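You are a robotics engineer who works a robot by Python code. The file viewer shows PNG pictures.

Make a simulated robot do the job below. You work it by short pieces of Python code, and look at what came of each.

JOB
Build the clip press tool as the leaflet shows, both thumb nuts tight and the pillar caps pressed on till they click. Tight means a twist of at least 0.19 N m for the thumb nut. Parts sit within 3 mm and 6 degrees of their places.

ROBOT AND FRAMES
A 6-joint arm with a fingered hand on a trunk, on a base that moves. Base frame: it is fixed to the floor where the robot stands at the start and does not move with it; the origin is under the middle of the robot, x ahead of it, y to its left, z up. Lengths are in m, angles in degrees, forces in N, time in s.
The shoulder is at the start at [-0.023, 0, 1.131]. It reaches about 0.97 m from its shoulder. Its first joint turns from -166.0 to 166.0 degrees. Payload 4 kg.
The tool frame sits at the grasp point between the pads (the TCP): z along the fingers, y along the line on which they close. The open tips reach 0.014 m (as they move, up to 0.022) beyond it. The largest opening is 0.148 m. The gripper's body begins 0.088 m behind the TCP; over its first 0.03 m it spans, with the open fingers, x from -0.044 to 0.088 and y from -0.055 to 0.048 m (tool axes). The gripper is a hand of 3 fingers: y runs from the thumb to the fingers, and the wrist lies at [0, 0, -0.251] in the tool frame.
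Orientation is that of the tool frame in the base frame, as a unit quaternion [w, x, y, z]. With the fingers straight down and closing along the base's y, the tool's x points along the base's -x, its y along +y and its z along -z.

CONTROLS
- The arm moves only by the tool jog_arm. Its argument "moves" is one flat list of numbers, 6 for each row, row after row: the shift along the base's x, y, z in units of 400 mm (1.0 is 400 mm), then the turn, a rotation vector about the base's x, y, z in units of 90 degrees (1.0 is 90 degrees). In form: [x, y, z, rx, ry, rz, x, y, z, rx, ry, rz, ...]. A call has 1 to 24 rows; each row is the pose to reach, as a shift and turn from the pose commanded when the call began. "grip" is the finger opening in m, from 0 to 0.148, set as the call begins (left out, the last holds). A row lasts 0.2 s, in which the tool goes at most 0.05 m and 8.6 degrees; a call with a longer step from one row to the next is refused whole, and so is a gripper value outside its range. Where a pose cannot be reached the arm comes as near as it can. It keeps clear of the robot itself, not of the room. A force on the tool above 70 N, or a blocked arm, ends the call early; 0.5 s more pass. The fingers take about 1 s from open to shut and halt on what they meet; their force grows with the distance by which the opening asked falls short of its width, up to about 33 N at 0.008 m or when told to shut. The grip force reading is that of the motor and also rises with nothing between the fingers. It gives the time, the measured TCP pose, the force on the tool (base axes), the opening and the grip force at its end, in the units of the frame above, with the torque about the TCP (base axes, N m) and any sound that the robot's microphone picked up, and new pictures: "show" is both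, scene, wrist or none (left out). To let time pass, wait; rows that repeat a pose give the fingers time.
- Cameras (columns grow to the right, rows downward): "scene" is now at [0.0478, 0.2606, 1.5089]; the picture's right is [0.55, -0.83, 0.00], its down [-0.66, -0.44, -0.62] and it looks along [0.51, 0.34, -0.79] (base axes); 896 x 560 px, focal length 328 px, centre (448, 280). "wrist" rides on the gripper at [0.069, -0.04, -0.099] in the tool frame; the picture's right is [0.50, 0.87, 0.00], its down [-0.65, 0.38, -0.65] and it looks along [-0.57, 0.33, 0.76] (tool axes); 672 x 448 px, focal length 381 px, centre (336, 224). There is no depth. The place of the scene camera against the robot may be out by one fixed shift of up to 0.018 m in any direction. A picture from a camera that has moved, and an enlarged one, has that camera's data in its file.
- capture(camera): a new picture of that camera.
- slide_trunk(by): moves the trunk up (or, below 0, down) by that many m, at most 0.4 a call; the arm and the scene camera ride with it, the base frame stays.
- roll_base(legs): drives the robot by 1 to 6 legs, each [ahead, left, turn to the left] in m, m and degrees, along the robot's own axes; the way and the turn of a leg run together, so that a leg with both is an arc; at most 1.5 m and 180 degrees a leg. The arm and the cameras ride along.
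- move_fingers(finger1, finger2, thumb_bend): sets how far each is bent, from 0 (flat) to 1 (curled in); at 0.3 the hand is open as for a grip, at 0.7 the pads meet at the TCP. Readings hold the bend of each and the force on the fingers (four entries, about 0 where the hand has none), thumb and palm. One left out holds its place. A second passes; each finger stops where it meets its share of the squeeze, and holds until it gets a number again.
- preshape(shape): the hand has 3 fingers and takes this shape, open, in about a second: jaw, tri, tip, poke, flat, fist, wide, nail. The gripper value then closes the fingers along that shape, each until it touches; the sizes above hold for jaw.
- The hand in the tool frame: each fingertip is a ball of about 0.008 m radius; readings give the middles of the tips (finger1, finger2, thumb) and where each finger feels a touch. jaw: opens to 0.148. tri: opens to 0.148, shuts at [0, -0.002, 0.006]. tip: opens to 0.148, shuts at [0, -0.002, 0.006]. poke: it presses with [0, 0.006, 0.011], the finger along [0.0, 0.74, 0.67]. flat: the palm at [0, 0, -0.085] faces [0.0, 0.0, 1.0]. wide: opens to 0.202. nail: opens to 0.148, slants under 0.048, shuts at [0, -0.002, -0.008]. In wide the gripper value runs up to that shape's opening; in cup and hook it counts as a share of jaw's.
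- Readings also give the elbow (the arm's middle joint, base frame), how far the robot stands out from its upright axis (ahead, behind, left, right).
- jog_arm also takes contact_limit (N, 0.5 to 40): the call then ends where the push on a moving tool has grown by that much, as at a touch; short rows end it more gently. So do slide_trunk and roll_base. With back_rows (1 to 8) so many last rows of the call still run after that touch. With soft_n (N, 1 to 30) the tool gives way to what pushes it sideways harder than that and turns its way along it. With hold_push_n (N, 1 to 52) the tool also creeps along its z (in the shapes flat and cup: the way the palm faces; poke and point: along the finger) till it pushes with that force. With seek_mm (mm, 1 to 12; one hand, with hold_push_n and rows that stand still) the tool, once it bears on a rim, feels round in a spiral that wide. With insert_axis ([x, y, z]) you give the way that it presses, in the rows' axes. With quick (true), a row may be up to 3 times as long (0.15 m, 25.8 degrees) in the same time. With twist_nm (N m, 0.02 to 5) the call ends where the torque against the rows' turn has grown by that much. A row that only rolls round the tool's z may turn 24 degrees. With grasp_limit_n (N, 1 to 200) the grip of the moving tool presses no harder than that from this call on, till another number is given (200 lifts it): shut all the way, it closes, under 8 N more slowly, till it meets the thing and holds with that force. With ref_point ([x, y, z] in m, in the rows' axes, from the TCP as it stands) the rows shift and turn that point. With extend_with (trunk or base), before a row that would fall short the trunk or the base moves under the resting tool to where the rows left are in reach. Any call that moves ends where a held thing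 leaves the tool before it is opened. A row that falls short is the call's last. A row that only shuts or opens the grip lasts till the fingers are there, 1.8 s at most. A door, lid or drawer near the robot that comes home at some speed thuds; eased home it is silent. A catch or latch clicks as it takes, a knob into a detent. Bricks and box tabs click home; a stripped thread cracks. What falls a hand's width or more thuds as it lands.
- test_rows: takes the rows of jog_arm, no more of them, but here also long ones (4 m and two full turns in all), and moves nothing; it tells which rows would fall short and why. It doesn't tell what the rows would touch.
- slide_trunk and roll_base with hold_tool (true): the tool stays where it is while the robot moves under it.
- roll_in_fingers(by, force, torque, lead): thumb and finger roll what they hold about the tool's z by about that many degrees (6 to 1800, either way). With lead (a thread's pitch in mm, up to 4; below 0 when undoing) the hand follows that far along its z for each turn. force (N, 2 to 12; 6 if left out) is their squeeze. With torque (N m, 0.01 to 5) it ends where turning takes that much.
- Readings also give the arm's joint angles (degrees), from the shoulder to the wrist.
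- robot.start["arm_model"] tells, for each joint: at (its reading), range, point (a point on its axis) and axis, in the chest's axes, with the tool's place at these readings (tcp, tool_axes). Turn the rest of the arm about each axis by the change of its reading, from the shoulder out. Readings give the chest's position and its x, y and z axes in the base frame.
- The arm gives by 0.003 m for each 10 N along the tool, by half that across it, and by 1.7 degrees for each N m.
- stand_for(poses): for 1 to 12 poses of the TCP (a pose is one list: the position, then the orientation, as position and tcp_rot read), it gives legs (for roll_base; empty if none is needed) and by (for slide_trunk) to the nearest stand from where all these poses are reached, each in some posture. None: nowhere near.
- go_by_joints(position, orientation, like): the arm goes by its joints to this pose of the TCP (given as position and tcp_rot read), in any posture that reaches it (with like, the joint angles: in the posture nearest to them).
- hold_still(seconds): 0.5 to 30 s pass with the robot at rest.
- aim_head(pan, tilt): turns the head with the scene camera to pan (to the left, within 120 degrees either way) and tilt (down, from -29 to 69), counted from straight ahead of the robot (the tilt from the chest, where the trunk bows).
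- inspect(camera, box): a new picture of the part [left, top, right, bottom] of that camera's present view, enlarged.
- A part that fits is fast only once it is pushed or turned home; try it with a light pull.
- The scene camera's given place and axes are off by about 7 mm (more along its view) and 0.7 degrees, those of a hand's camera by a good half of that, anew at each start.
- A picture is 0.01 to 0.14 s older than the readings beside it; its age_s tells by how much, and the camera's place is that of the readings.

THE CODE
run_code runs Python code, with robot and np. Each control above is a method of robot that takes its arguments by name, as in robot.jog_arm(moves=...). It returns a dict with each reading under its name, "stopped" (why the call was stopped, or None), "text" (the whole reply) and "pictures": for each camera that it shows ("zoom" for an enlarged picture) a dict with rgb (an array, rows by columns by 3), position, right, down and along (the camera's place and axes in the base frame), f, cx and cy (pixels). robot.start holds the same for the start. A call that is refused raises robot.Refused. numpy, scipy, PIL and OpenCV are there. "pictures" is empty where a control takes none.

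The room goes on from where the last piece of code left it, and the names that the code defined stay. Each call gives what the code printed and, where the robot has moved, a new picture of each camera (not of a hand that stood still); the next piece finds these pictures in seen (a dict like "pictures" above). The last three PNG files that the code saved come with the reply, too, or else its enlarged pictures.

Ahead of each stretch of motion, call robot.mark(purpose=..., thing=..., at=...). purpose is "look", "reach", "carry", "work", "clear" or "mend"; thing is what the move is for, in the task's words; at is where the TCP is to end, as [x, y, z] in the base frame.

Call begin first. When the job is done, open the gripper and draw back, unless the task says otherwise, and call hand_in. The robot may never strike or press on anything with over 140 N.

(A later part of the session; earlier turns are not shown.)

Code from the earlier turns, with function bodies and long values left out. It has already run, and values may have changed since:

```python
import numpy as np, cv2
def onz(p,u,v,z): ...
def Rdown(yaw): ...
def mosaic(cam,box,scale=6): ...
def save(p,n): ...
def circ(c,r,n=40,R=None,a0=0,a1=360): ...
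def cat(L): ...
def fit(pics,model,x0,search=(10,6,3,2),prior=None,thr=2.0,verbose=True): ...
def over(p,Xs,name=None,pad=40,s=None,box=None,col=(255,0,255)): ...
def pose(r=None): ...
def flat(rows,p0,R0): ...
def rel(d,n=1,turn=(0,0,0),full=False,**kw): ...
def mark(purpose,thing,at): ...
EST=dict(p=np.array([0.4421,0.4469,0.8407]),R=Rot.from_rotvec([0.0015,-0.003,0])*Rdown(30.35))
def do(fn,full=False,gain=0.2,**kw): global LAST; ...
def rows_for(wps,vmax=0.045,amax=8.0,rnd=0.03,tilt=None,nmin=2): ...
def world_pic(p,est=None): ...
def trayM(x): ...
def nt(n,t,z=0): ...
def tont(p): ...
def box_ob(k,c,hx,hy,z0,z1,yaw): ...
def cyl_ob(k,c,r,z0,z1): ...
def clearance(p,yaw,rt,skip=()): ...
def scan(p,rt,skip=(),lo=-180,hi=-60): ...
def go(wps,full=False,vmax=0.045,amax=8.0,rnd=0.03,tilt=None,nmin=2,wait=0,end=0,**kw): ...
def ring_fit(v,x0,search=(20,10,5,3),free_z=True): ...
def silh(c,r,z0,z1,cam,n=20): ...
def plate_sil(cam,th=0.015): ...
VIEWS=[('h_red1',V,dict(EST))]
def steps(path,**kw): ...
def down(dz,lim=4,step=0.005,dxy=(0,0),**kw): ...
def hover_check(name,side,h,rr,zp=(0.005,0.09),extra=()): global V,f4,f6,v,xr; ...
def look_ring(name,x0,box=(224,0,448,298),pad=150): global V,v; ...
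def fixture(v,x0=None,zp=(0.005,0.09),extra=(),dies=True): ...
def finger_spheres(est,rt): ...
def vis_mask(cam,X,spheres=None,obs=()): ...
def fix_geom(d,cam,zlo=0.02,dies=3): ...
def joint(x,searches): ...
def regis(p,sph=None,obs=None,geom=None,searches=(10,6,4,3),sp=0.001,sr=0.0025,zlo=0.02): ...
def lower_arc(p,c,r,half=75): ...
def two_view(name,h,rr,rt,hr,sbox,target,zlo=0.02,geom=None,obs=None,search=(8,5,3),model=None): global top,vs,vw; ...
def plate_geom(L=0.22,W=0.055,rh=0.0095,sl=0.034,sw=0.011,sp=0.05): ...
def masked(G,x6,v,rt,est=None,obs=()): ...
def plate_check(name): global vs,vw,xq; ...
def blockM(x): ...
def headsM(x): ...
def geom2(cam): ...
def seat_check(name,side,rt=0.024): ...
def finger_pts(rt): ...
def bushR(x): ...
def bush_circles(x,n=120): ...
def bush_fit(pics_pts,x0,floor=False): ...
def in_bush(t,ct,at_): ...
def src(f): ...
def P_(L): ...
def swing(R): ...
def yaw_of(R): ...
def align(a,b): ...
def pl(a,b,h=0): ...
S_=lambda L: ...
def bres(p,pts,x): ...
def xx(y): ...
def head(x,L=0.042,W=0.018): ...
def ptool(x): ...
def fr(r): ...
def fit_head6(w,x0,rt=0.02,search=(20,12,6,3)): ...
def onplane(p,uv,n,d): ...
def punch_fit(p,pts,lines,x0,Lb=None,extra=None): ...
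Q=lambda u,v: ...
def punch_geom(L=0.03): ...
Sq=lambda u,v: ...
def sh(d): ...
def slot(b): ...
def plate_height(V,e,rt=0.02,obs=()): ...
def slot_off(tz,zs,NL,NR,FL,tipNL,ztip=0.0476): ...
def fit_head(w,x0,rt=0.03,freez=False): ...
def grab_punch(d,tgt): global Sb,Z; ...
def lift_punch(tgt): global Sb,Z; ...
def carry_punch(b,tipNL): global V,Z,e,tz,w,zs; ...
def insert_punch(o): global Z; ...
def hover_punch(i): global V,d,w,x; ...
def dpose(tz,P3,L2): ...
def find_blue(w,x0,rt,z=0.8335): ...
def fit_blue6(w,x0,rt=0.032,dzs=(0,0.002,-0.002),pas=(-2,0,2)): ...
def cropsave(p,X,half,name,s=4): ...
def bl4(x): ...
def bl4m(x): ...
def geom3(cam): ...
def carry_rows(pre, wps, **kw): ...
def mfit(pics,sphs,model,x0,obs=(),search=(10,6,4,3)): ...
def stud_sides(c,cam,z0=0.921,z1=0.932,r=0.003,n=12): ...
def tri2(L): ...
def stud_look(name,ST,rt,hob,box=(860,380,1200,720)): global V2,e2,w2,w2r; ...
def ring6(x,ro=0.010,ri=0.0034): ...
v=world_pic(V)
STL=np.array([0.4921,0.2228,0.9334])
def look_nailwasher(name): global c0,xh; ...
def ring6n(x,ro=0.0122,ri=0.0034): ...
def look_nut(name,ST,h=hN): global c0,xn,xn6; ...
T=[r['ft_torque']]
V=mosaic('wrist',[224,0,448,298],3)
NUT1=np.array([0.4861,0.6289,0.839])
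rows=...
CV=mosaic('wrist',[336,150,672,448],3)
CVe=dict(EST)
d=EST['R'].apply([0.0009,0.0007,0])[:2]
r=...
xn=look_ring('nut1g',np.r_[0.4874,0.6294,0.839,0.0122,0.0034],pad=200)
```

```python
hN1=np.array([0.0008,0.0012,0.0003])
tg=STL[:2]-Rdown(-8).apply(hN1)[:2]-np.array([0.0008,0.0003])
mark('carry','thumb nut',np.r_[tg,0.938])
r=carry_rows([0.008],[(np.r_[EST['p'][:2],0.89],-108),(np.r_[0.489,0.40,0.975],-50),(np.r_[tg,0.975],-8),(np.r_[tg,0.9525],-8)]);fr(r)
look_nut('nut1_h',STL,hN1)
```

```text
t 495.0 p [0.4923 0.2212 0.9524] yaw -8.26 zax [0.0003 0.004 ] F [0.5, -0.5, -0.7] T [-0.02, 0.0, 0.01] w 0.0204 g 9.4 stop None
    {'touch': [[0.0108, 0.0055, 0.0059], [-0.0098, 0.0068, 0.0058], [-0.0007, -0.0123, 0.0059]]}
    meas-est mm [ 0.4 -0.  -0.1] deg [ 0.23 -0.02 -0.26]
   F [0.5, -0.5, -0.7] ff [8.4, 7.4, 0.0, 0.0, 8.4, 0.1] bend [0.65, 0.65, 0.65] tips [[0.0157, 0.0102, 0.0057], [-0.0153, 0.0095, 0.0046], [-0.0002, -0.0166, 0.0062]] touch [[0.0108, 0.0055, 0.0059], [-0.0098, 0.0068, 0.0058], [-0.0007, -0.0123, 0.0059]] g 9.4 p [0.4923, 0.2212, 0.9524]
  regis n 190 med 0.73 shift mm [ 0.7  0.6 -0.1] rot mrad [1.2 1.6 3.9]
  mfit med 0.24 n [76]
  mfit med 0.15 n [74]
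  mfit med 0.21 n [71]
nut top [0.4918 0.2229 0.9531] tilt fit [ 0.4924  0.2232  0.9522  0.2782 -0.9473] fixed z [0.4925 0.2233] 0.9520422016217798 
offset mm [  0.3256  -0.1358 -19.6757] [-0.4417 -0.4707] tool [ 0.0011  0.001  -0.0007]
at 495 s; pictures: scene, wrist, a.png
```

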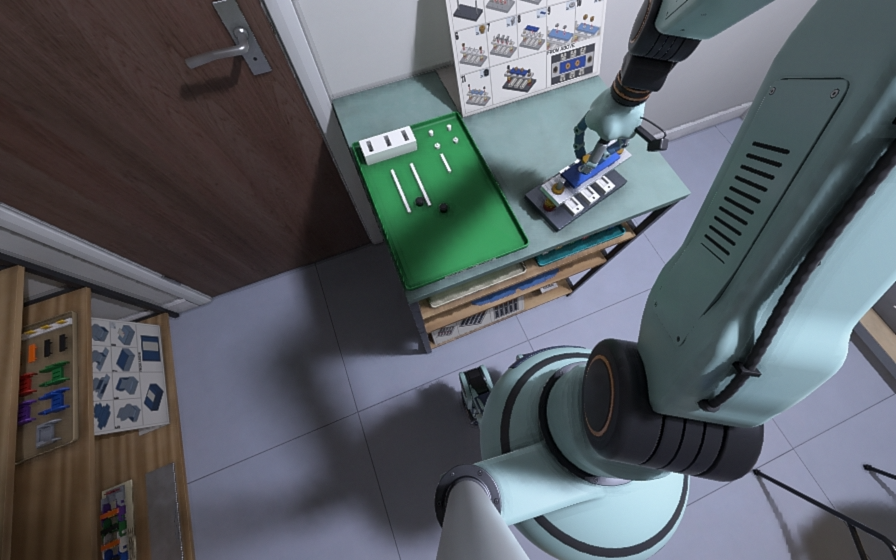

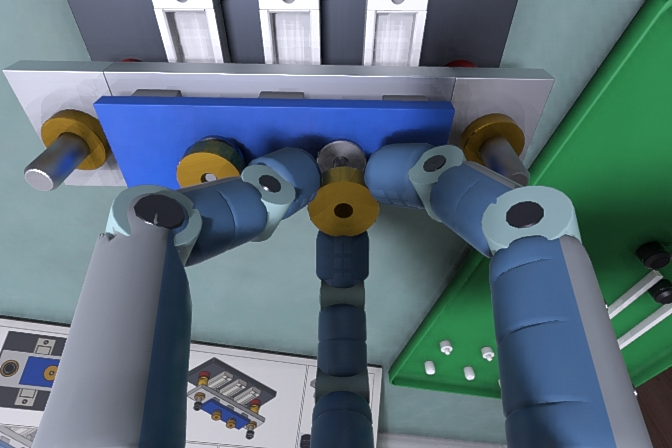

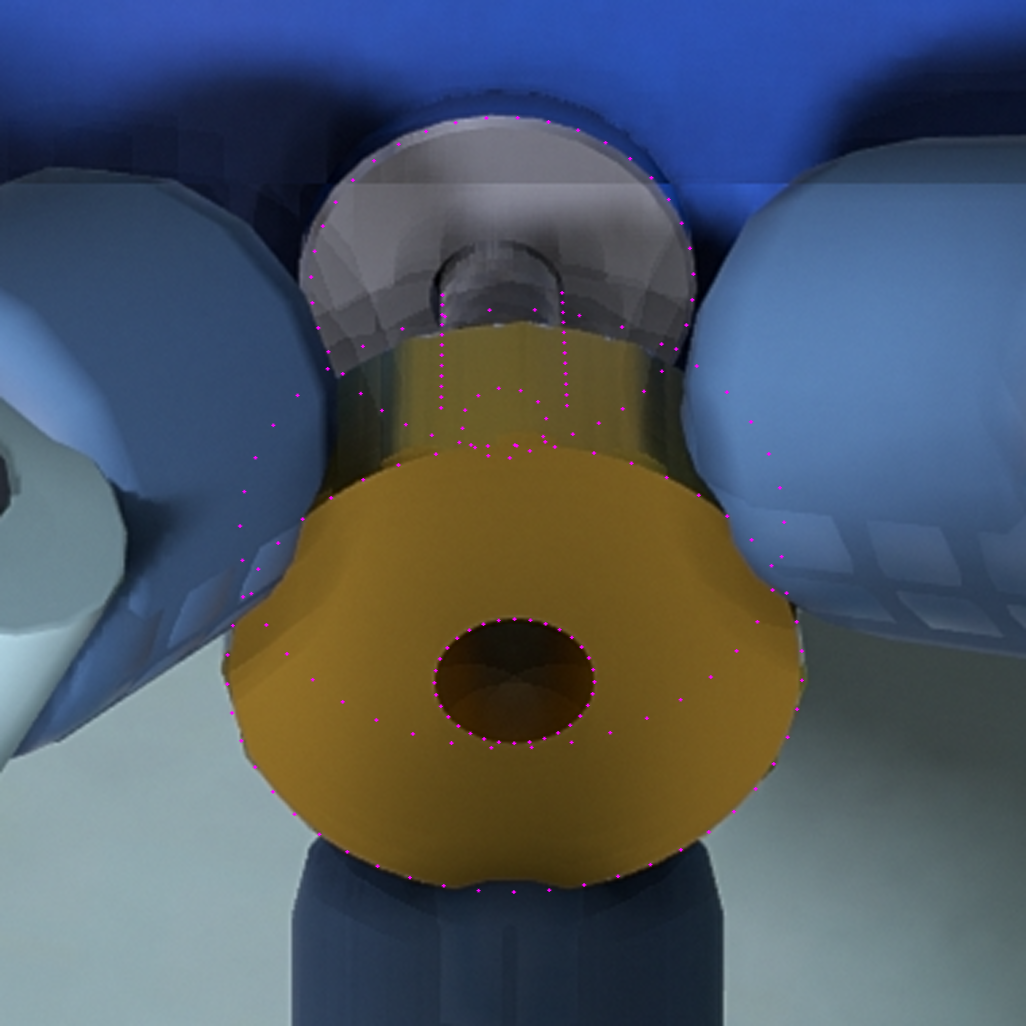

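```python
r=down(0.017,lim=3,step=0.0025,dxy=(-0.0002,-0.0003));fr(r)
look_nut('nut1_on',STL,hN1)
if r['stopped'] and xn[2]<0.9405:
    mark('work','thumb nut',np.r_[EST['p'][:2],0.936])
    r=robot.roll_in_fingers(by=540,force=7,torque=0.25,lead=1.0);LAST=r
    print(r['text'][:700],'...',r['text'][-200:])
    EST['p'],EST['R']=pose(r)
    look_nut('nut1_r1',STL,np.array([0.0005,0.0005,-0.001]))
```

```text
t 497.0 p [0.492  0.2218 0.9384] yaw -8.38 zax [0.0023 0.0038] F [-0.5, 0.4, 1.2] T [-0.01, 0.02, -0.02] w 0.0197 g 7.7 stop stopped in row 7: the force on the tool changed by as much as was asked; the commanded pose now lies on the row's line, as far along as the tool got
    {'touch': [[0.0119, 0.0064, 0.0064], [-0.0101, 0.0069, 0.0066], [-0.0004, -0.0101, 0.0061]]}
    tips [[0.0157, 0.0102, 0.0057], [-0.0162, 0.0095, 0.0061], [-0.0002, -0.0166, 0.0062]] ff [7.3, 7.2, 0.0, 0.0, 7.0, 0.0] bend [0.65, 0.65, 0.65] J [25.0, 24.2, 0.0, 110.3, 5.2, 39.1, -110.4]
    went 14.1 of 17.0 mm
   F [-0.5, 0.4, 1.2] ff [7.3, 7.2, 0.0, 0.0, 7.0, 0.0] bend [0.65, 0.65, 0.65] tips [[0.0157, 0.0102, 0.0057], [-0.0162, 0.0095, 0.0061], [-0.0002, -0.0166, 0.0062]] touch [[0.0119, 0.0064, 0.0064], [-0.0101, 0.0069, 0.0066], [-0.0004, -0.0101, 0.0061]] g 7.7 p [0.492, 0.2218, 0.9384]
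  regis n 193 med 0.55 shift mm [1.1 0.5 0.3] rot mrad [1.3 1.2 4.6]
  mfit med 0.12 n [74]
  mfit med 0.12 n [75]
  mfit med 0.31 n [75]
nut top [0.4927 0.2227 0.9391] tilt fit [ 0.4926  0.2227  0.9392 -0.059   0.1251] fixed z [0.4932 0.2229] 0.9384492212330907 
offset mm [-0.6076  0.0511 -5.6779] [-1.0738 -0.1499] tool [ 0.0003  0.0013 -0.0003]
t: 526.1
position: [0.4916, 0.2229, 0.9371]
tcp_rot: [-0.001, 0.997, -0.074, -0.001]
contact_force: [-0.2, 0.5, -1.0]
mean force: [0.09, -0.08, -0.1]
ft_torque: [0.0, -0.02, 0.02]
gripper_width: 0.0293
grasp_force: 0.1
shape: tip
bend: [0.63, 0.62, 0.62]
finger forces: [0.0, 0.0, 0.0, 0.0, 0.0, 0.0]
fingertips: [[0.0183, 0.011, 0.0053], [-0.0197, 0.0114, 0.0059], [0.0004, -0.022, 0.0065]]
joint angles: [24.7, 24.5, 0.0, 110.2, 4.8, 39.0, 70.4]
elbow: [0.2756, 0.3332, 1.4327]
trunk travel left (down, up): [-0.28, 0.036]
robot x, y, heading: [0.0862, 0.415, 0.0]
stands out: [0.507, 0.274, 0.344, 0.26]
chest position: [0.0325, 0.4137, 1.1345]
chest axes: [[0.992, 0.0015, -0.1261], [-0.0016, 1.0 ... .344, 0.26]
chest position: [0.0325, 0.4137, 1.1345]
chest axes: [[0.992, 0.0015, -0.1261], [-0.0016, 1.0, 0.0], [0.1261, 0.0002, 0.992]]
head pan, tilt: [-15.1, 68.8]
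fingers rolled: 540.0
strokes: 4
  regis n 182 med 0.65 shift mm [-0.3  0.2  0.1] rot mrad [ 1.9 -0.3  1.5]
  mfit med 0.23 n [80]
  mfit med 0.21 n [80]
  mfit med 0.19 n [79]
nut top [0.4916 0.2225 0.9384] tilt fit [0.4915 0.2225 0.9383 0.1354 0.1531] fixed z [0.4914 0.2225] 0.9381726933849037 
offset mm [ 0.5443  0.258  -4.9618] [0.6808 0.3184] tool [ 0.0004  0.0006 -0.0012]
at 526 s; pictures: scene, wrist, a.png
```

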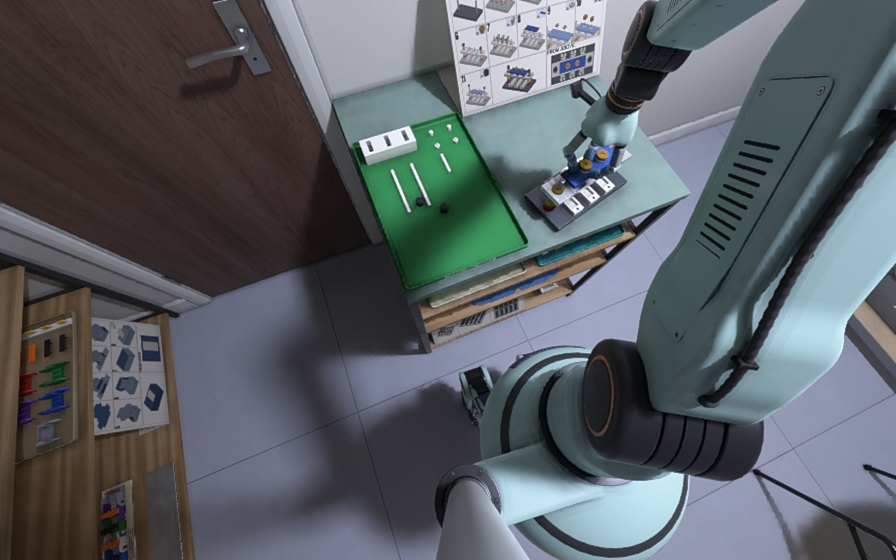

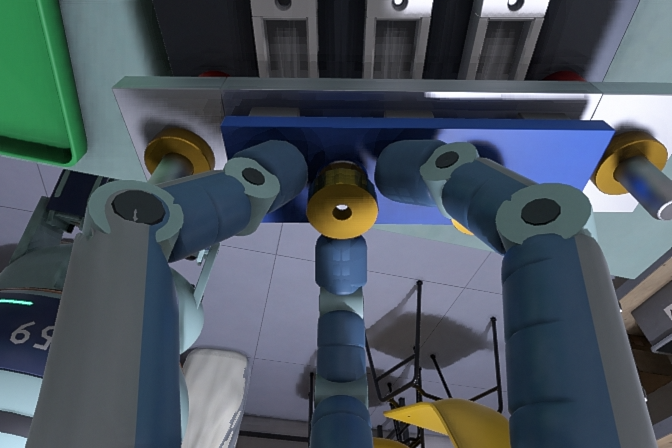

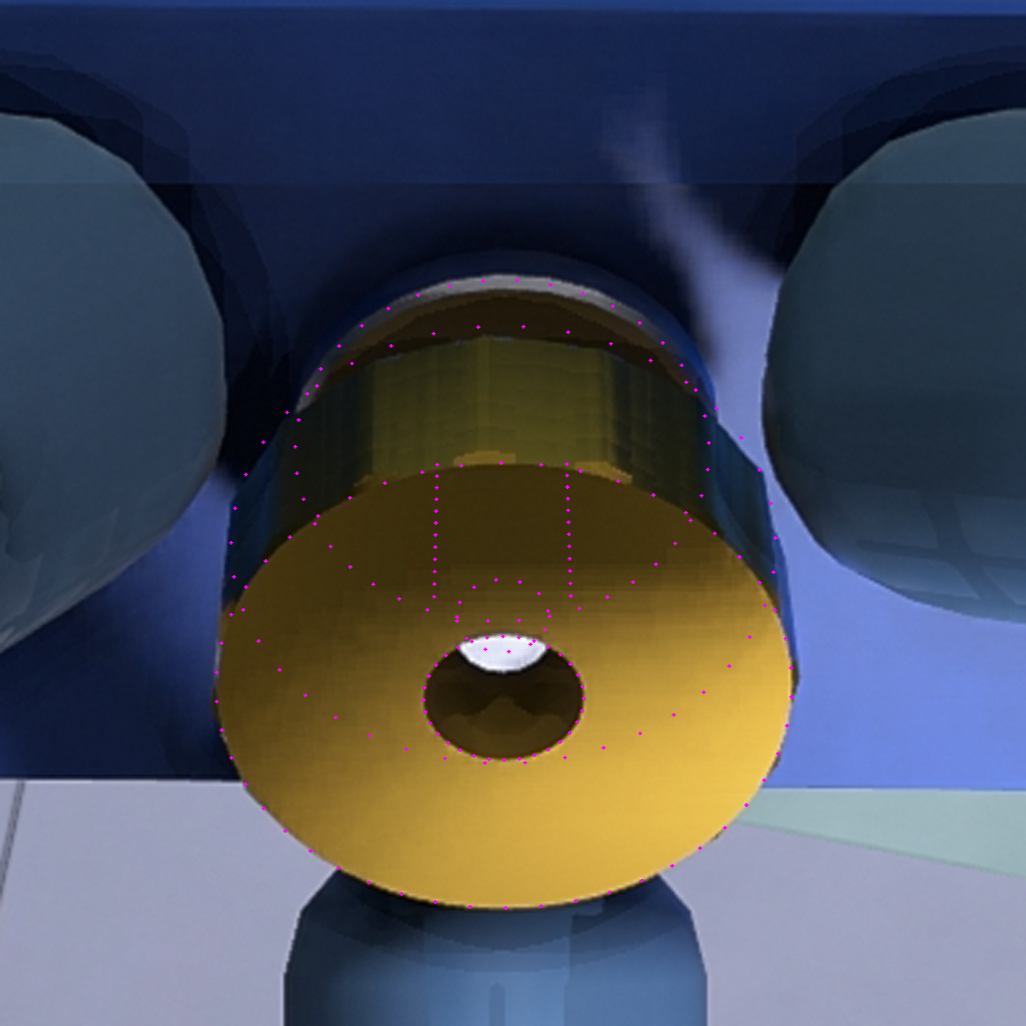

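```python
r=robot.jog_arm(moves=[0.0,0.0,0.0016/0.4,0.0,0.0,0.0],grasp_limit_n=18)
r=robot.roll_in_fingers(by=1260,force=11,torque=0.26,lead=0.5);LAST=r
print(r['text'][:2500])
EST['p'],EST['R']=pose(r)
print(pose(r)[0],yaw_of(pose(r)[1]))
look_nut('nut1_r2',STL,np.array([0.0005,0.0005,0.0]))
```

```text
t: 620.5
position: [0.4934, 0.2221, 0.9369]
tcp_rot: [-0.002, 0.987, 0.162, -0.008]
contact_force: [0.5, -0.4, 0.0]
mean force: [0.6, -0.59, 0.14]
ft_torque: [0.01, 0.02, -0.02]
gripper_width: 0.052
grasp_force: 0.1
shape: tip
bend: [0.56, 0.56, 0.56]
finger forces: [0.0, 0.0, 0.1, 0.0, 0.0, 0.0]
fingertips: [[0.0292, 0.0178, 0.0062], [-0.0279, 0.0171, 0.0059], [0.0, -0.0337, 0.0064]]
joint angles: [24.6, 24.8, 0.0, 109.2, 4.1, 40.3, 43.9]
elbow: [0.2757, 0.3342, 1.4313]
trunk travel left (down, up): [-0.28, 0.036]
robot x, y, heading: [0.0862, 0.415, 0.0]
stands out: [0.487, 0.274, 0.344, 0.26]
chest position: [0.0325, 0.4137, 1.1345]
chest axes: [[0.992, 0.0015, -0.1261], [-0.0016, 1.0, 0.0], [0.1261, 0.0002, 0.992]]
head pan, tilt: [-15.1, 68.8]
fingers rolled: 1084.0
strokes: 9
stopped: the twist at the wrist rose to the torque asked for
[0.4934 0.2221 0.9369] -161.35787857911964
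  regis n 205 med 0.92 shift mm [-1.2  0.1  0.9] rot mrad [ 0.   1.2 -0.8]
  mfit med 0.23 n [69]
  mfit med 0.28 n [69]
  mfit med 1.54 n [74]
nut top [0.4917 0.2225 0.9352] tilt fit [ 0.4917  0.2225  0.9352 -0.1178 -0.1494] fixed z [0.4931 0.2242] 0.9377770744109468 
offset mm [ 0.4104  0.3103 -1.8095] [-0.9657 -1.3754] tool [-0.0003 -0.0004  0.0026]
at 620 s; pictures: scene, wrist, a.png
```

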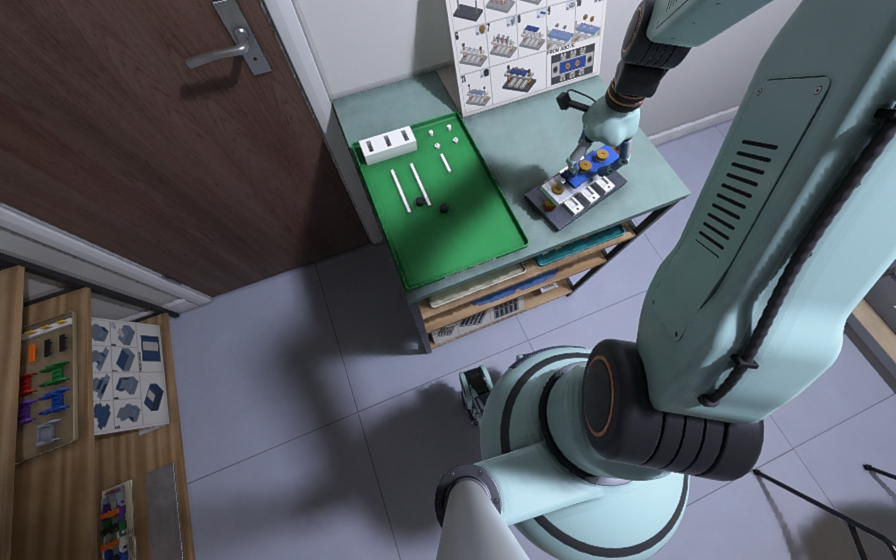

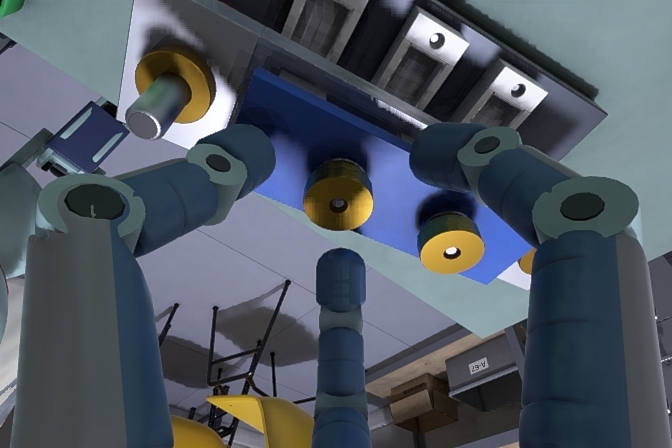

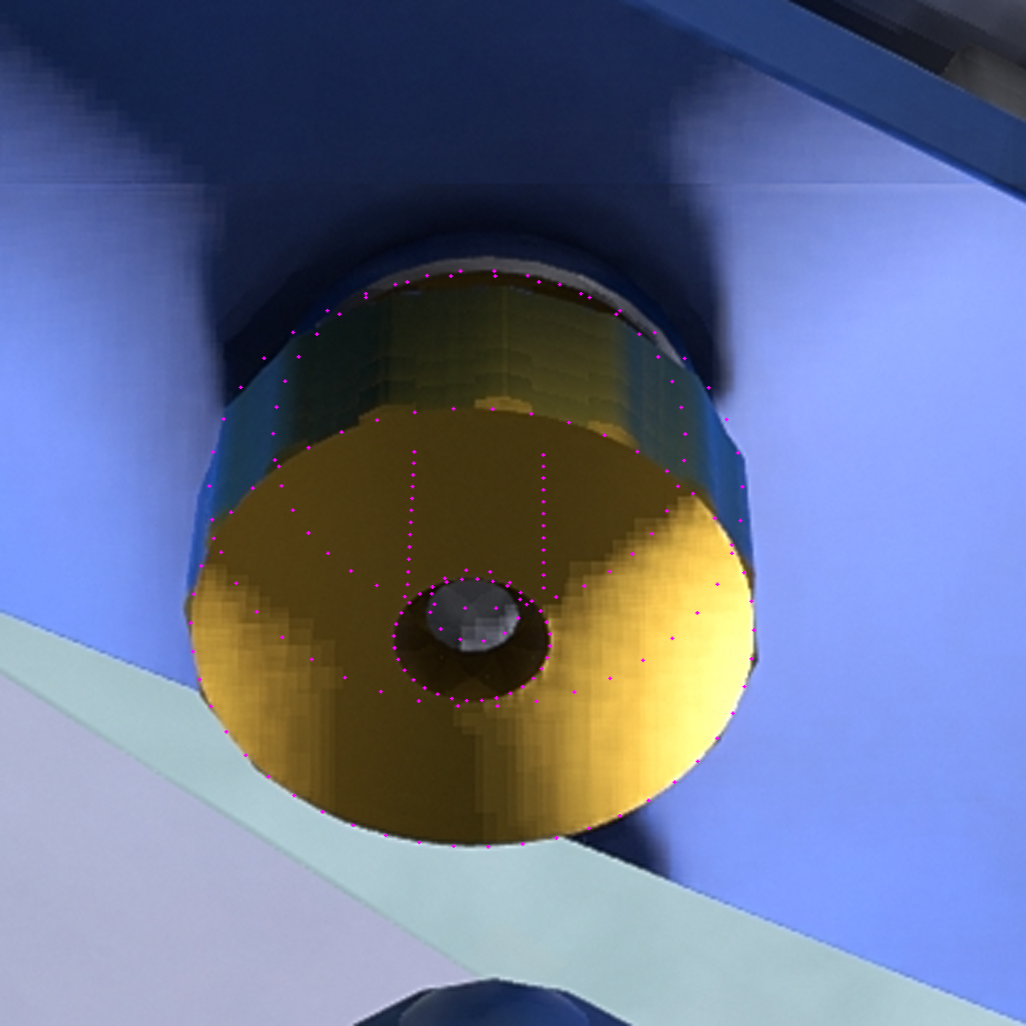

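```python
PRE1=VIEWS[-1]
d=EST['R'].apply([-0.0006,-0.0010,0]);d[2]=-0.0018
lev=(Rdown(yaw_of(EST['R']))*EST['R'].inv()).as_rotvec(degrees=True);print(d,lev)
mv=[]
for i in range(5): mv+=list(d/0.4)+list(lev/90)
r=do(robot.jog_arm,True,moves=[float(x) for x in mv],grip=0,grasp_limit_n=20);fr(r)
y0=yaw_of(pose(r)[1]);T0=r['ft_torque']
r=rel([0,0,0],14,turn=(0,0,-28),twist_nm=0.26);fr(r);print(r['stopped']);print(T0,r['ft_torque'],'turned',y0-yaw_of(pose(r)[1]))
look_nut('nut1_r3',STL,np.array([0.0008,0.0012,0.0005]))
```

```text
[-0.0009  0.0008 -0.0018] [-0.0777 -0.9415  0.    ]
t 621.9 p [0.4919 0.2238 0.9363] yaw -161.36 zax [-0.0013 -0.0043] F [-0.3, 1.1, 0.8] T [0.0, -0.01, 0.02] w 0.0179 g 11.3 stop None
    {'mean force': [-0.1, -0.04, 0.2], 'touch': [[0.01, 0.006, 0.0068], [-0.0111, 0.0072, 0.0067], [0.0002, -0.0124, 0.0068]]}
    tips [[0.0167, 0.0086, 0.0073], [-0.0174, 0.0099, 0.0066], [-0.0008, -0.0171, 0.0072]] ff [1.1, 1.3, 0.0, 0.0, 2.5, 0.0] bend [0.64, 0.64, 0.66] J [24.6, 24.3, 0.0, 110.4, 4.5, 38.8, 43.6]
    meas-est mm [-0.6  0.9  1.2] deg [-0.24  0.08  0.  ]
   F [-0.3, 1.1, 0.8] ff [1.1, 1.3, 0.0, 0.0, 2.5, 0.0] bend [0.64, 0.64, 0.66] tips [[0.0167, 0.0086, 0.0073], [-0.0174, 0.0099, 0.0066], [-0.0008, -0.0171, 0.0072]] touch [[0.01, 0.006, 0.0068], [-0.0111, 0.0072, 0.0067], [0.0002, -0.0124, 0.0068]] g 11.3 p [0.4919, 0.2238, 0.9363]
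t 626.5 p [0.4944 0.2213 0.9357] yaw -182.86 zax [ 0.0019 -0.004 ] F [2.7, -0.1, 0.3] T [-0.03, 0.06, 0.27] w 0.0206 g 20.0 stop stopped in row 12: the torque grew by the amount asked; the commanded pose is now the measured one
    {'touch': [[0.0062, 0.0043, 0.0049], [-0.0133, 0.007, 0.0057], [-0.0011, -0.0113, 0.0052]]}
   F [2.7, -0.1, 0.3] ff [17.1, 23.4, 0.0, 0.0, 17.1, 0.2] bend [0.68, 0.64, 0.64] tips [[0.0116, 0.0057, 0.0047], [-0.0174, 0.011, 0.0057], [0.0003, -0.0167, 0.0045]] touch [[0.0062, 0.0043, 0.0049], [-0.0133, 0.007, 0.0057], [-0.0011, -0.0113, 0.0052]] g 20.0 p [0.4944, 0.2213, 0.9357]
stopped in row 12: the torque grew by the amount asked; the commanded pose is now the measured one
[0.0, -0.01, 0.02] [-0.03, 0.06, 0.27] turned 21.506313789209656
  regis n 238 med 0.86 shift mm [-0.3  1.4  0.8] rot mrad [ 4.   0.8 -0.5]
  mfit med 1.02 n [35]
  mfit med 1.37 n [36]
  mfit med 1.26 n [40]
nut top [0.4929 0.2209 0.9344] tilt fit [0.4932 0.2206 0.9345 3.472  2.181 ] fixed z [0.4943 0.2212] 0.9360279097109226 
offset mm [-0.7736  1.9358 -1.029 ] [-2.2101  1.5922] tool [-0.0011  0.0019  0.0021]
at 626 s; pictures: scene, wrist, a.png
```

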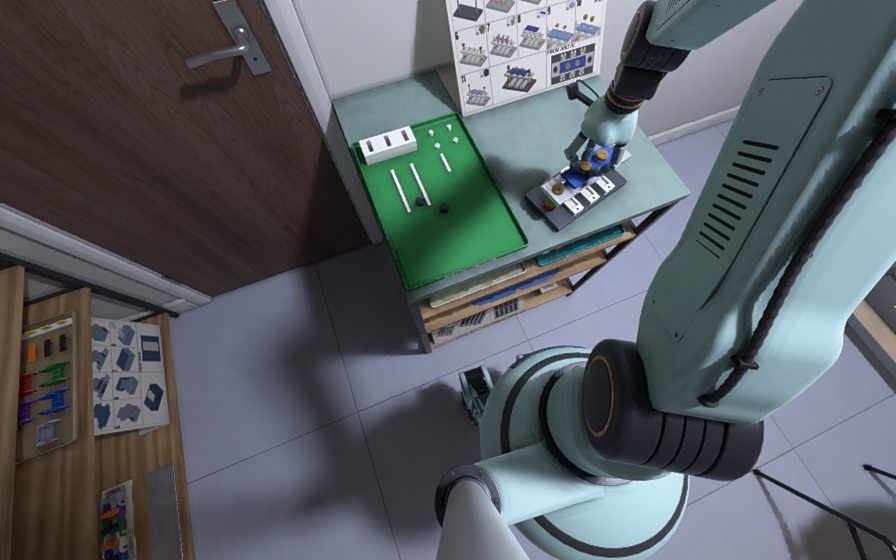

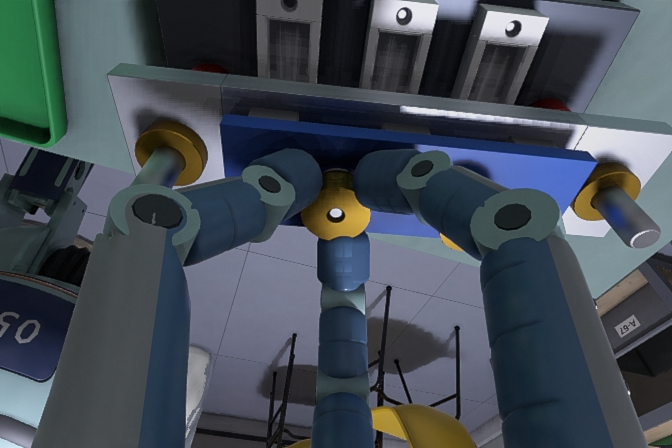

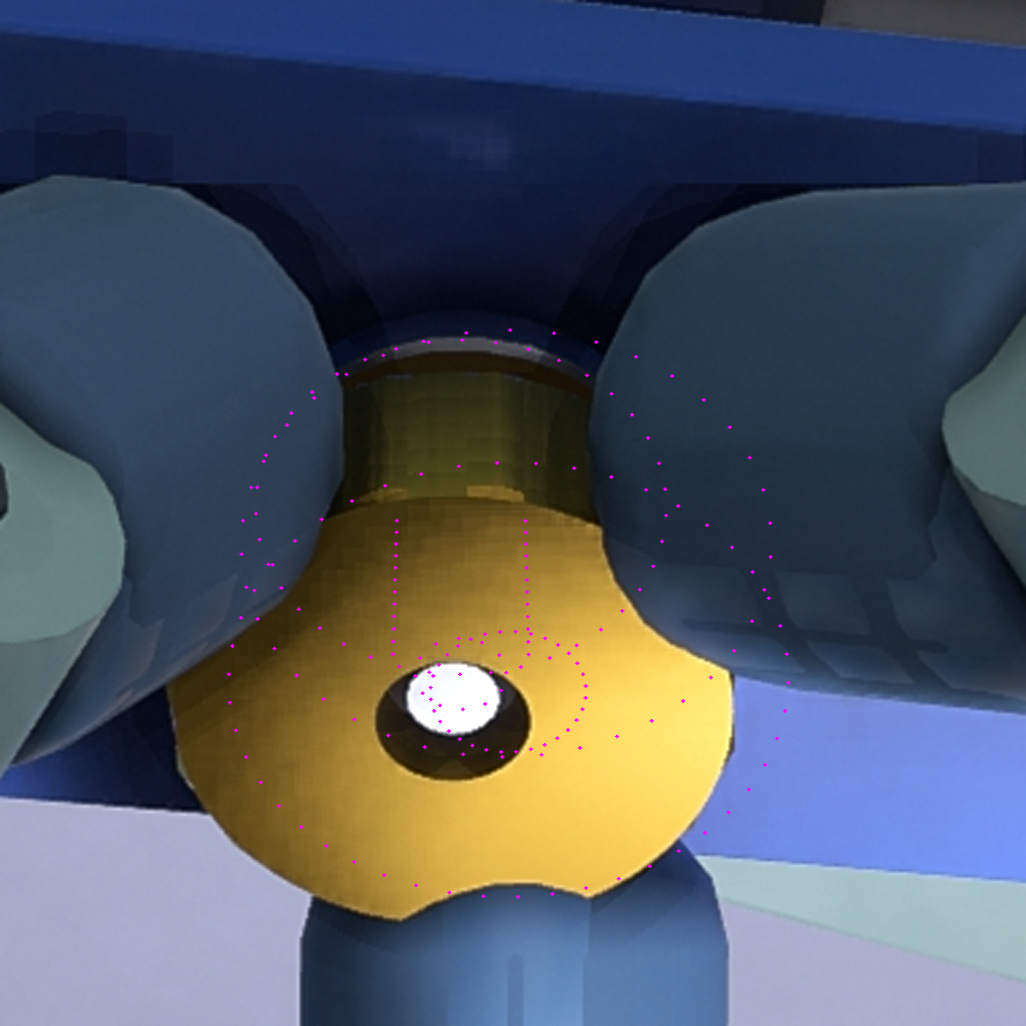

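```python
cv_=world_pic(CV,CVe)
def cap_model(x,cam,h=0.017,ch=0.003,ro=0.0098,rt_=0.007):
    c=np.asarray(x[:3]);az=np.degrees(np.arctan2(cam[1]-c[1],cam[0]-c[0]))
    return cat([circ(c,rt_,28),circ(c-[0,0,ch],ro,24,None,az-100,az+100),circ(c-[0,0,h],ro,18,None,az-70,az+70)])
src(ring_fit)
out={}
for k,uv in (('cap2',(504,563)),('cap1',(753,414))):
    c=onz(cv_,*uv,0.8425)
    f_=lambda y:cap_model(np.r_[y[:2],0.8255+y[2]],cv_['position'],y[2],y[3],y[4],y[5])
    y=fit([cv_],f_,np.r_[c[:2],0.017,0.003,0.0098,0.007],search=(8,5,3,2),thr=1.0);print(k,y,tont(np.r_[y[:2],0]));out[k]=f_(y)[0]
for nm,uv in (('rail1 top near-end, rail2 side',(617,416)),('rail1 top near-end, far side',(622,452)),('rail1 top far edge',(848,453)),('rail2 top near-end',(669,233)),('rail2 top, cap side',(677,257))):
    print(nm,tont(onz(cv_,*uv,0.8325)))
over(cv_,list(out.values()),'a.png',box=[400,180,900,620],s=2.2);
```

```text
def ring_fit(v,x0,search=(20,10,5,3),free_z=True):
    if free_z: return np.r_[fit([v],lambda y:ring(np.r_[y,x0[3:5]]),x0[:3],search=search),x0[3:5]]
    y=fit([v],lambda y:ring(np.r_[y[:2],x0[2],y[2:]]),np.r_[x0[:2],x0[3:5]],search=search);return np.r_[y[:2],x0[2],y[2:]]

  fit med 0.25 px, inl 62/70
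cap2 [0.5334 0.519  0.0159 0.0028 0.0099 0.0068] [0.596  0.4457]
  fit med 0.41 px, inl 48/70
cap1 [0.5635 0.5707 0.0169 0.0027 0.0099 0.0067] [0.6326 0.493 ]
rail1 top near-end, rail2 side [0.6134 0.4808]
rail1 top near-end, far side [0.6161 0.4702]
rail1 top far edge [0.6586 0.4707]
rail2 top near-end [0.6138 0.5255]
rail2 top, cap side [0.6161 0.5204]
at 626 s; pictures: a.png
```

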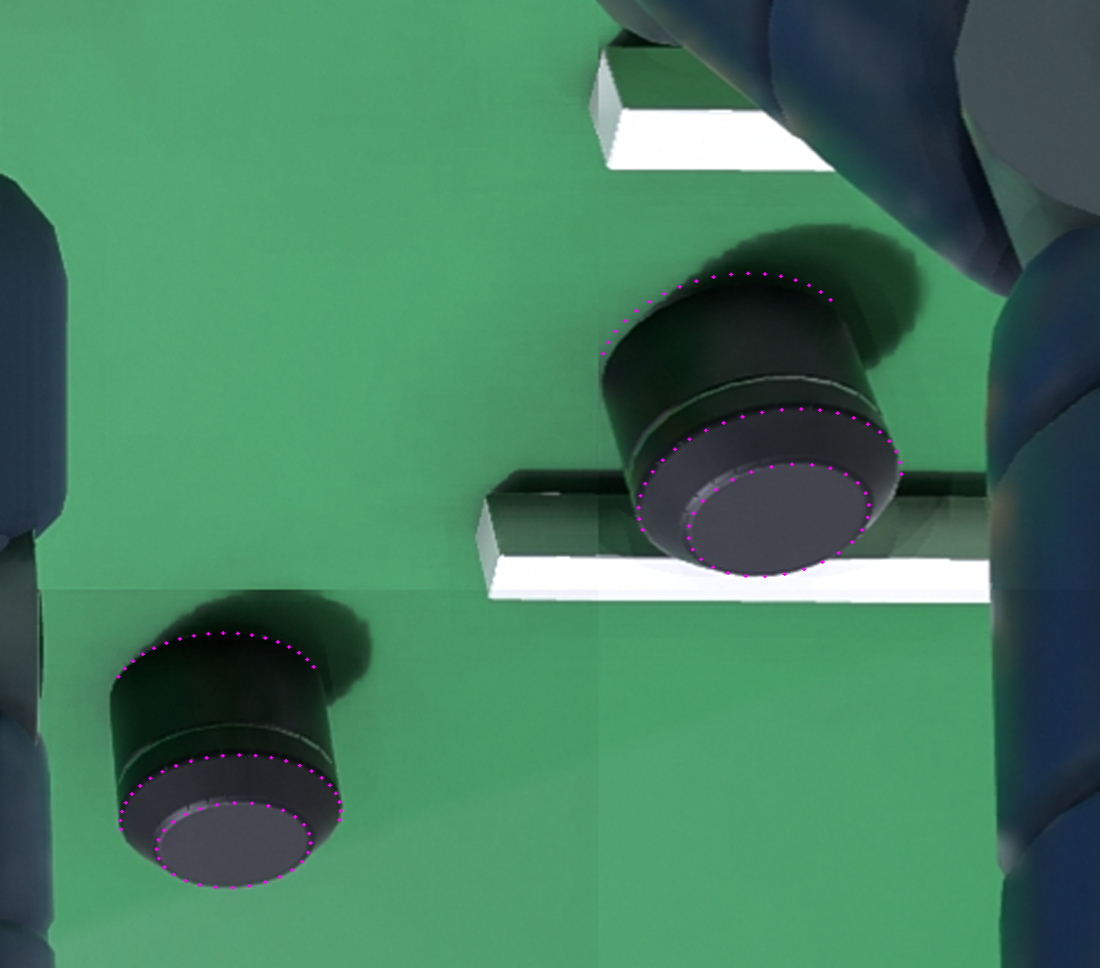

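```python
mark('clear','thumb nut',[0.493,0.222,0.975])
r=rel([0,0,0],1,grip=0.033);fr(r)
EST['p'],EST['R']=pose(r)
CAP2=np.array([0.5325,0.5190,0.8415])
mark('reach','pillar cap',np.r_[CAP2[:2],0.84])
r=go([(np.r_[EST['p'][:2],0.975],-180),(np.r_[0.51,0.36,0.975],-158),(np.r_[CAP2[:2],0.91],-130),(np.r_[CAP2[:2],0.866],-128)]);fr(r)
def cap_top(x,cam,full=True):
    c=np.asarray(x[:3]);az=np.degrees(np.arctan2(cam[1]-c[1],cam[0]-c[0]))
    return cat([circ(c,0.0068,28),circ(c-[0,0,0.0028],0.0099,36),circ(c-[0,0,0.016],0.0099,18,None,az-60,az+60)])
def look_cap(name,c,rt=0.024,box=(224,0,448,298)):
    global V,v
    V=mosaic('wrist',box,3);v=world_pic(V);VIEWS.append((name,V,dict(EST)))
    sph=finger_spheres(EST,rt);sph=(sph[0],sph[1]-0.0035)
    xz=mfit([v],[sph],lambda y:cap_top(np.r_[y,c[2]],v['position']),c[:2],search=(20,10,5,3))
    xa=mfit([v],[sph],lambda y:cap_top(y,v['position']),np.r_[xz,c[2]],search=(5,3))
    print(name,'fixed z',xz,'free',xa,'tool',EST['R'].inv().apply(np.r_[xz,c[2]]-EST['p']))
    vv=dict(v);vv['rgb']=(255*(v['rgb']/255.)**0.6).astype(np.uint8)
    over(vv,[cap_top(np.r_[xz,c[2]],v['position'])[0]],'a.png',pad=170);return np.r_[xz,c[2]],xa
xc,xa=look_cap('cap2',CAP2)
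```

```text
t 627.5 p [0.4936 0.2216 0.9366] yaw -183.21 zax [ 0.0019 -0.0021] F [-0.3, 0.1, 0.2] T [-0.02, 0.01, 0.0] w 0.0348 g 0.0 stop None
    {'mean force': [1.29, -0.08, 0.1]}
    meas-est mm [-0.8  0.3  0.9] deg [ 0.11 -0.   -0.34]
   F [-0.3, 0.1, 0.2] ff [0.0, 0.1, 0.0, 0.0, 0.1, 0.1] bend [0.61, 0.61, 0.61] tips [[0.0213, 0.0127, 0.005], [-0.0216, 0.0135, 0.0064], [-0.0007, -0.0242, 0.0056]] touch None g 0.0 p [0.4936, 0.2216, 0.9366]
t 630.1 p [0.5311 0.5188 0.8665] yaw -128.05 zax [-0.0018 -0.0009] F [-0.2, -0.1, -1.1] T [0.0, 0.0, 0.0] w 0.0343 g 0.0 stop None
    meas-est mm [-1.4 -0.2  0.5] deg [-0.05  0.1  -0.05]
   F [-0.2, -0.1, -1.1] ff [0.0, 0.1, 0.0, 0.1, 0.0, 0.0] bend [0.61, 0.61, 0.61] tips [[0.0213, 0.0127, 0.005], [-0.0214, 0.0118, 0.0065], [-0.0007, -0.0242, 0.0056]] touch None g 0.0 p [0.5311, 0.5188, 0.8665]
  mfit med 0.77 n [82]
  mfit med 0.55 n [82]
cap2 fixed z [0.5316 0.5186] free [0.5316 0.5182 0.8409] tool [-0.0006 -0.0002  0.0246]
at 630 s; pictures: scene, wrist, a.png
```

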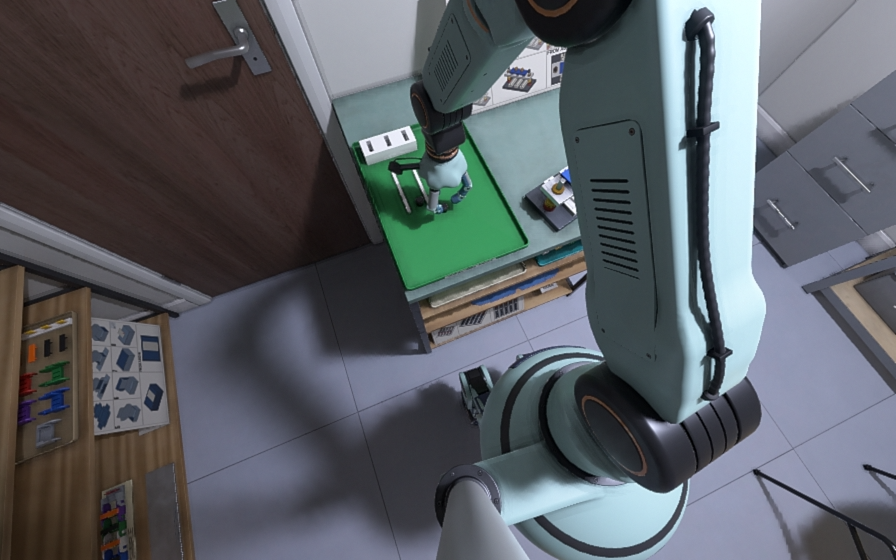

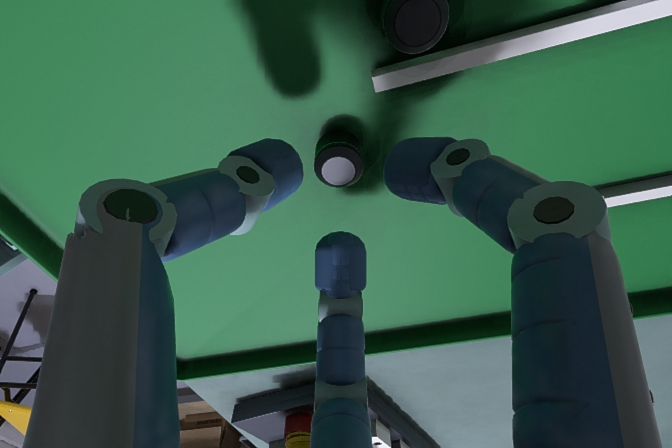

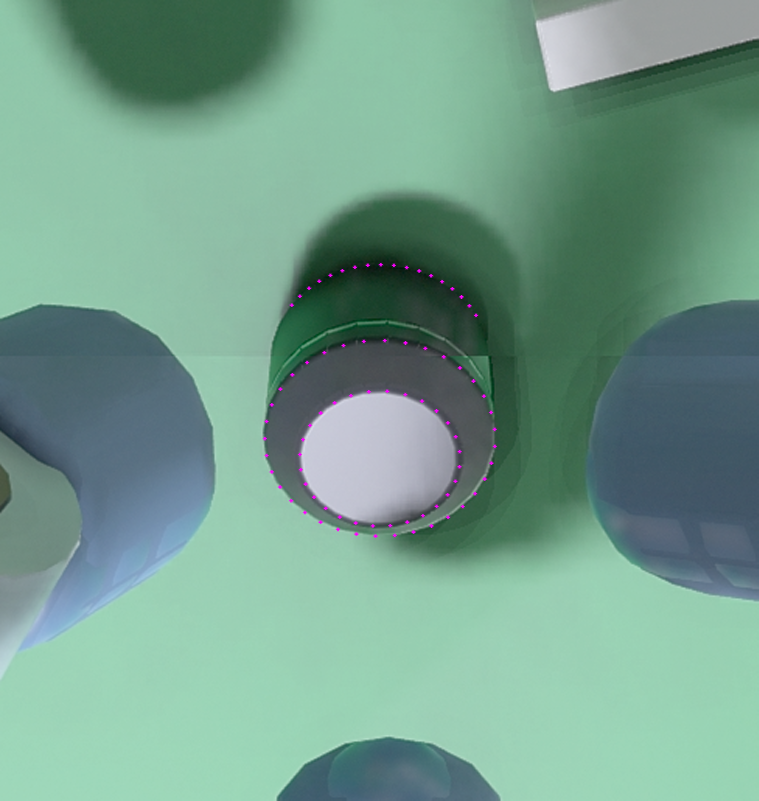

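```python
CV2=mosaic('wrist',[336,0,672,149],3);CV2e=dict(EST);cv2_=world_pic(CV2,CV2e)
c=onz(cv2_,(416-336)*3,18*3,0.8412)
y=fit([cv2_],lambda y:cat([circ(np.r_[y,0.8412],0.0068,28),circ(np.r_[y,0.8384],0.0099,36)]),c[:2],search=(20,10,5,3),thr=1.0);CAP1=np.r_[y,0.8412];print('cap1',CAP1,tont(CAP1))
vv=dict(cv2_);vv['rgb']=(255*(cv2_['rgb']/255.)**0.55).astype(np.uint8)
over(vv,[circ(CAP1,0.0068,28)[0],circ(CAP1-[0,0,0.0028],0.0099,36)[0],np.array([nt(n_,t_,0.8323) for n_ in np.arange(0.614,0.70,0.004) for t_ in(0.4705,0.4765)])],'b.png',box=[0,0,700,400],s=1.6)
d=EST['R'].apply([-0.0008,-0.0011,0])[:2]
r=down(EST['p'][2]-0.8395,lim=3,step=0.005,dxy=d);fr(r)
if r['position'][2]<0.8415:
    r=rel([0,0,0],4,grip=0,grasp_limit_n=10);fr(r)
xc,xa=look_cap('cap2g',np.r_[0.5316,0.5184,0.8412],rt=0.015)
```

```text
fit med 1.13 px, inl 2/64
cap1 [0.5292 0.5753 0.8412] [0.5992 0.502 ]
t 632.2 p [0.53   0.5182 0.8381] yaw -128.20 zax [0. 0.] F [0.5, 0.5, 1.4] T [-0.03, -0.03, -0.01] w 0.0337 g 0.2 stop stopped in row 6: the force on the tool changed by as much as was asked; the commanded pose now lies on the row's line, as far along as the tool got
    {'touch': [[0.021, 0.0102, 0.0145], None, None]}
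    tips [[0.0208, 0.0126, 0.006], [-0.0214, 0.0118, 0.0065], [-0.0007, -0.0242, 0.0056]] ff [1.2, 0.0, 0.0, 0.0, 0.1, 0.0] bend [0.61, 0.61, 0.61] J [-12.4, 36.3, 0.0, 108.7, -3.5, 27.9, 53.7]
    went 28.0 of 26.6 mm
   F [0.5, 0.5, 1.4] ff [1.2, 0.0, 0.0, 0.0, 0.1, 0.0] bend [0.61, 0.61, 0.61] tips [[0.0208, 0.0126, 0.006], [-0.0214, 0.0118, 0.0065], [-0.0007, -0.0242, 0.0056]] touch [[0.021, 0.0102, 0.0145], None, None] g 0.2 p [0.53, 0.5182, 0.8381]
t 633.8 p [0.5299 0.5182 0.8376] yaw -128.20 zax [0. 0.] F [-0.8, 0.4, 0.6] T [-0.01, 0.01, -0.01] w 0.0179 g 10.0 stop None
    {'mean force': [0.24, 0.01, 0.95], 'touch': [[0.0077, 0.0052, 0.0051], [-0.0095, 0.0051, 0.0048], [0.0004, -0.01, 0.005]]}
    meas-est mm [-1.  -0.8 -0.5] deg [ 0.01 -0.02 -0.19]
   F [-0.8, 0.4, 0.6] ff [7.9, 8.2, 0.0, 0.0, 8.1, 0.0] bend [0.67, 0.66, 0.65] tips [[0.0131, 0.0068, 0.0045], [-0.0142, 0.0073, 0.0052], [-0.0005, -0.0153, 0.0052]] touch [[0.0077, 0.0052, 0.0051], [-0.0095, 0.0051, 0.0048], [0.0004, -0.01, 0.005]] g 10.0 p [0.5299, 0.5182, 0.8376]
  mfit med 0.89 n [61]
  mfit med 0.88 n [61]
cap2g fixed z [0.5308 0.5183] free [0.5308 0.5183 0.8412] tool [-0.0003  0.0005 -0.0032]
at 634 s; pictures: scene, wrist, b.png, a.png
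```

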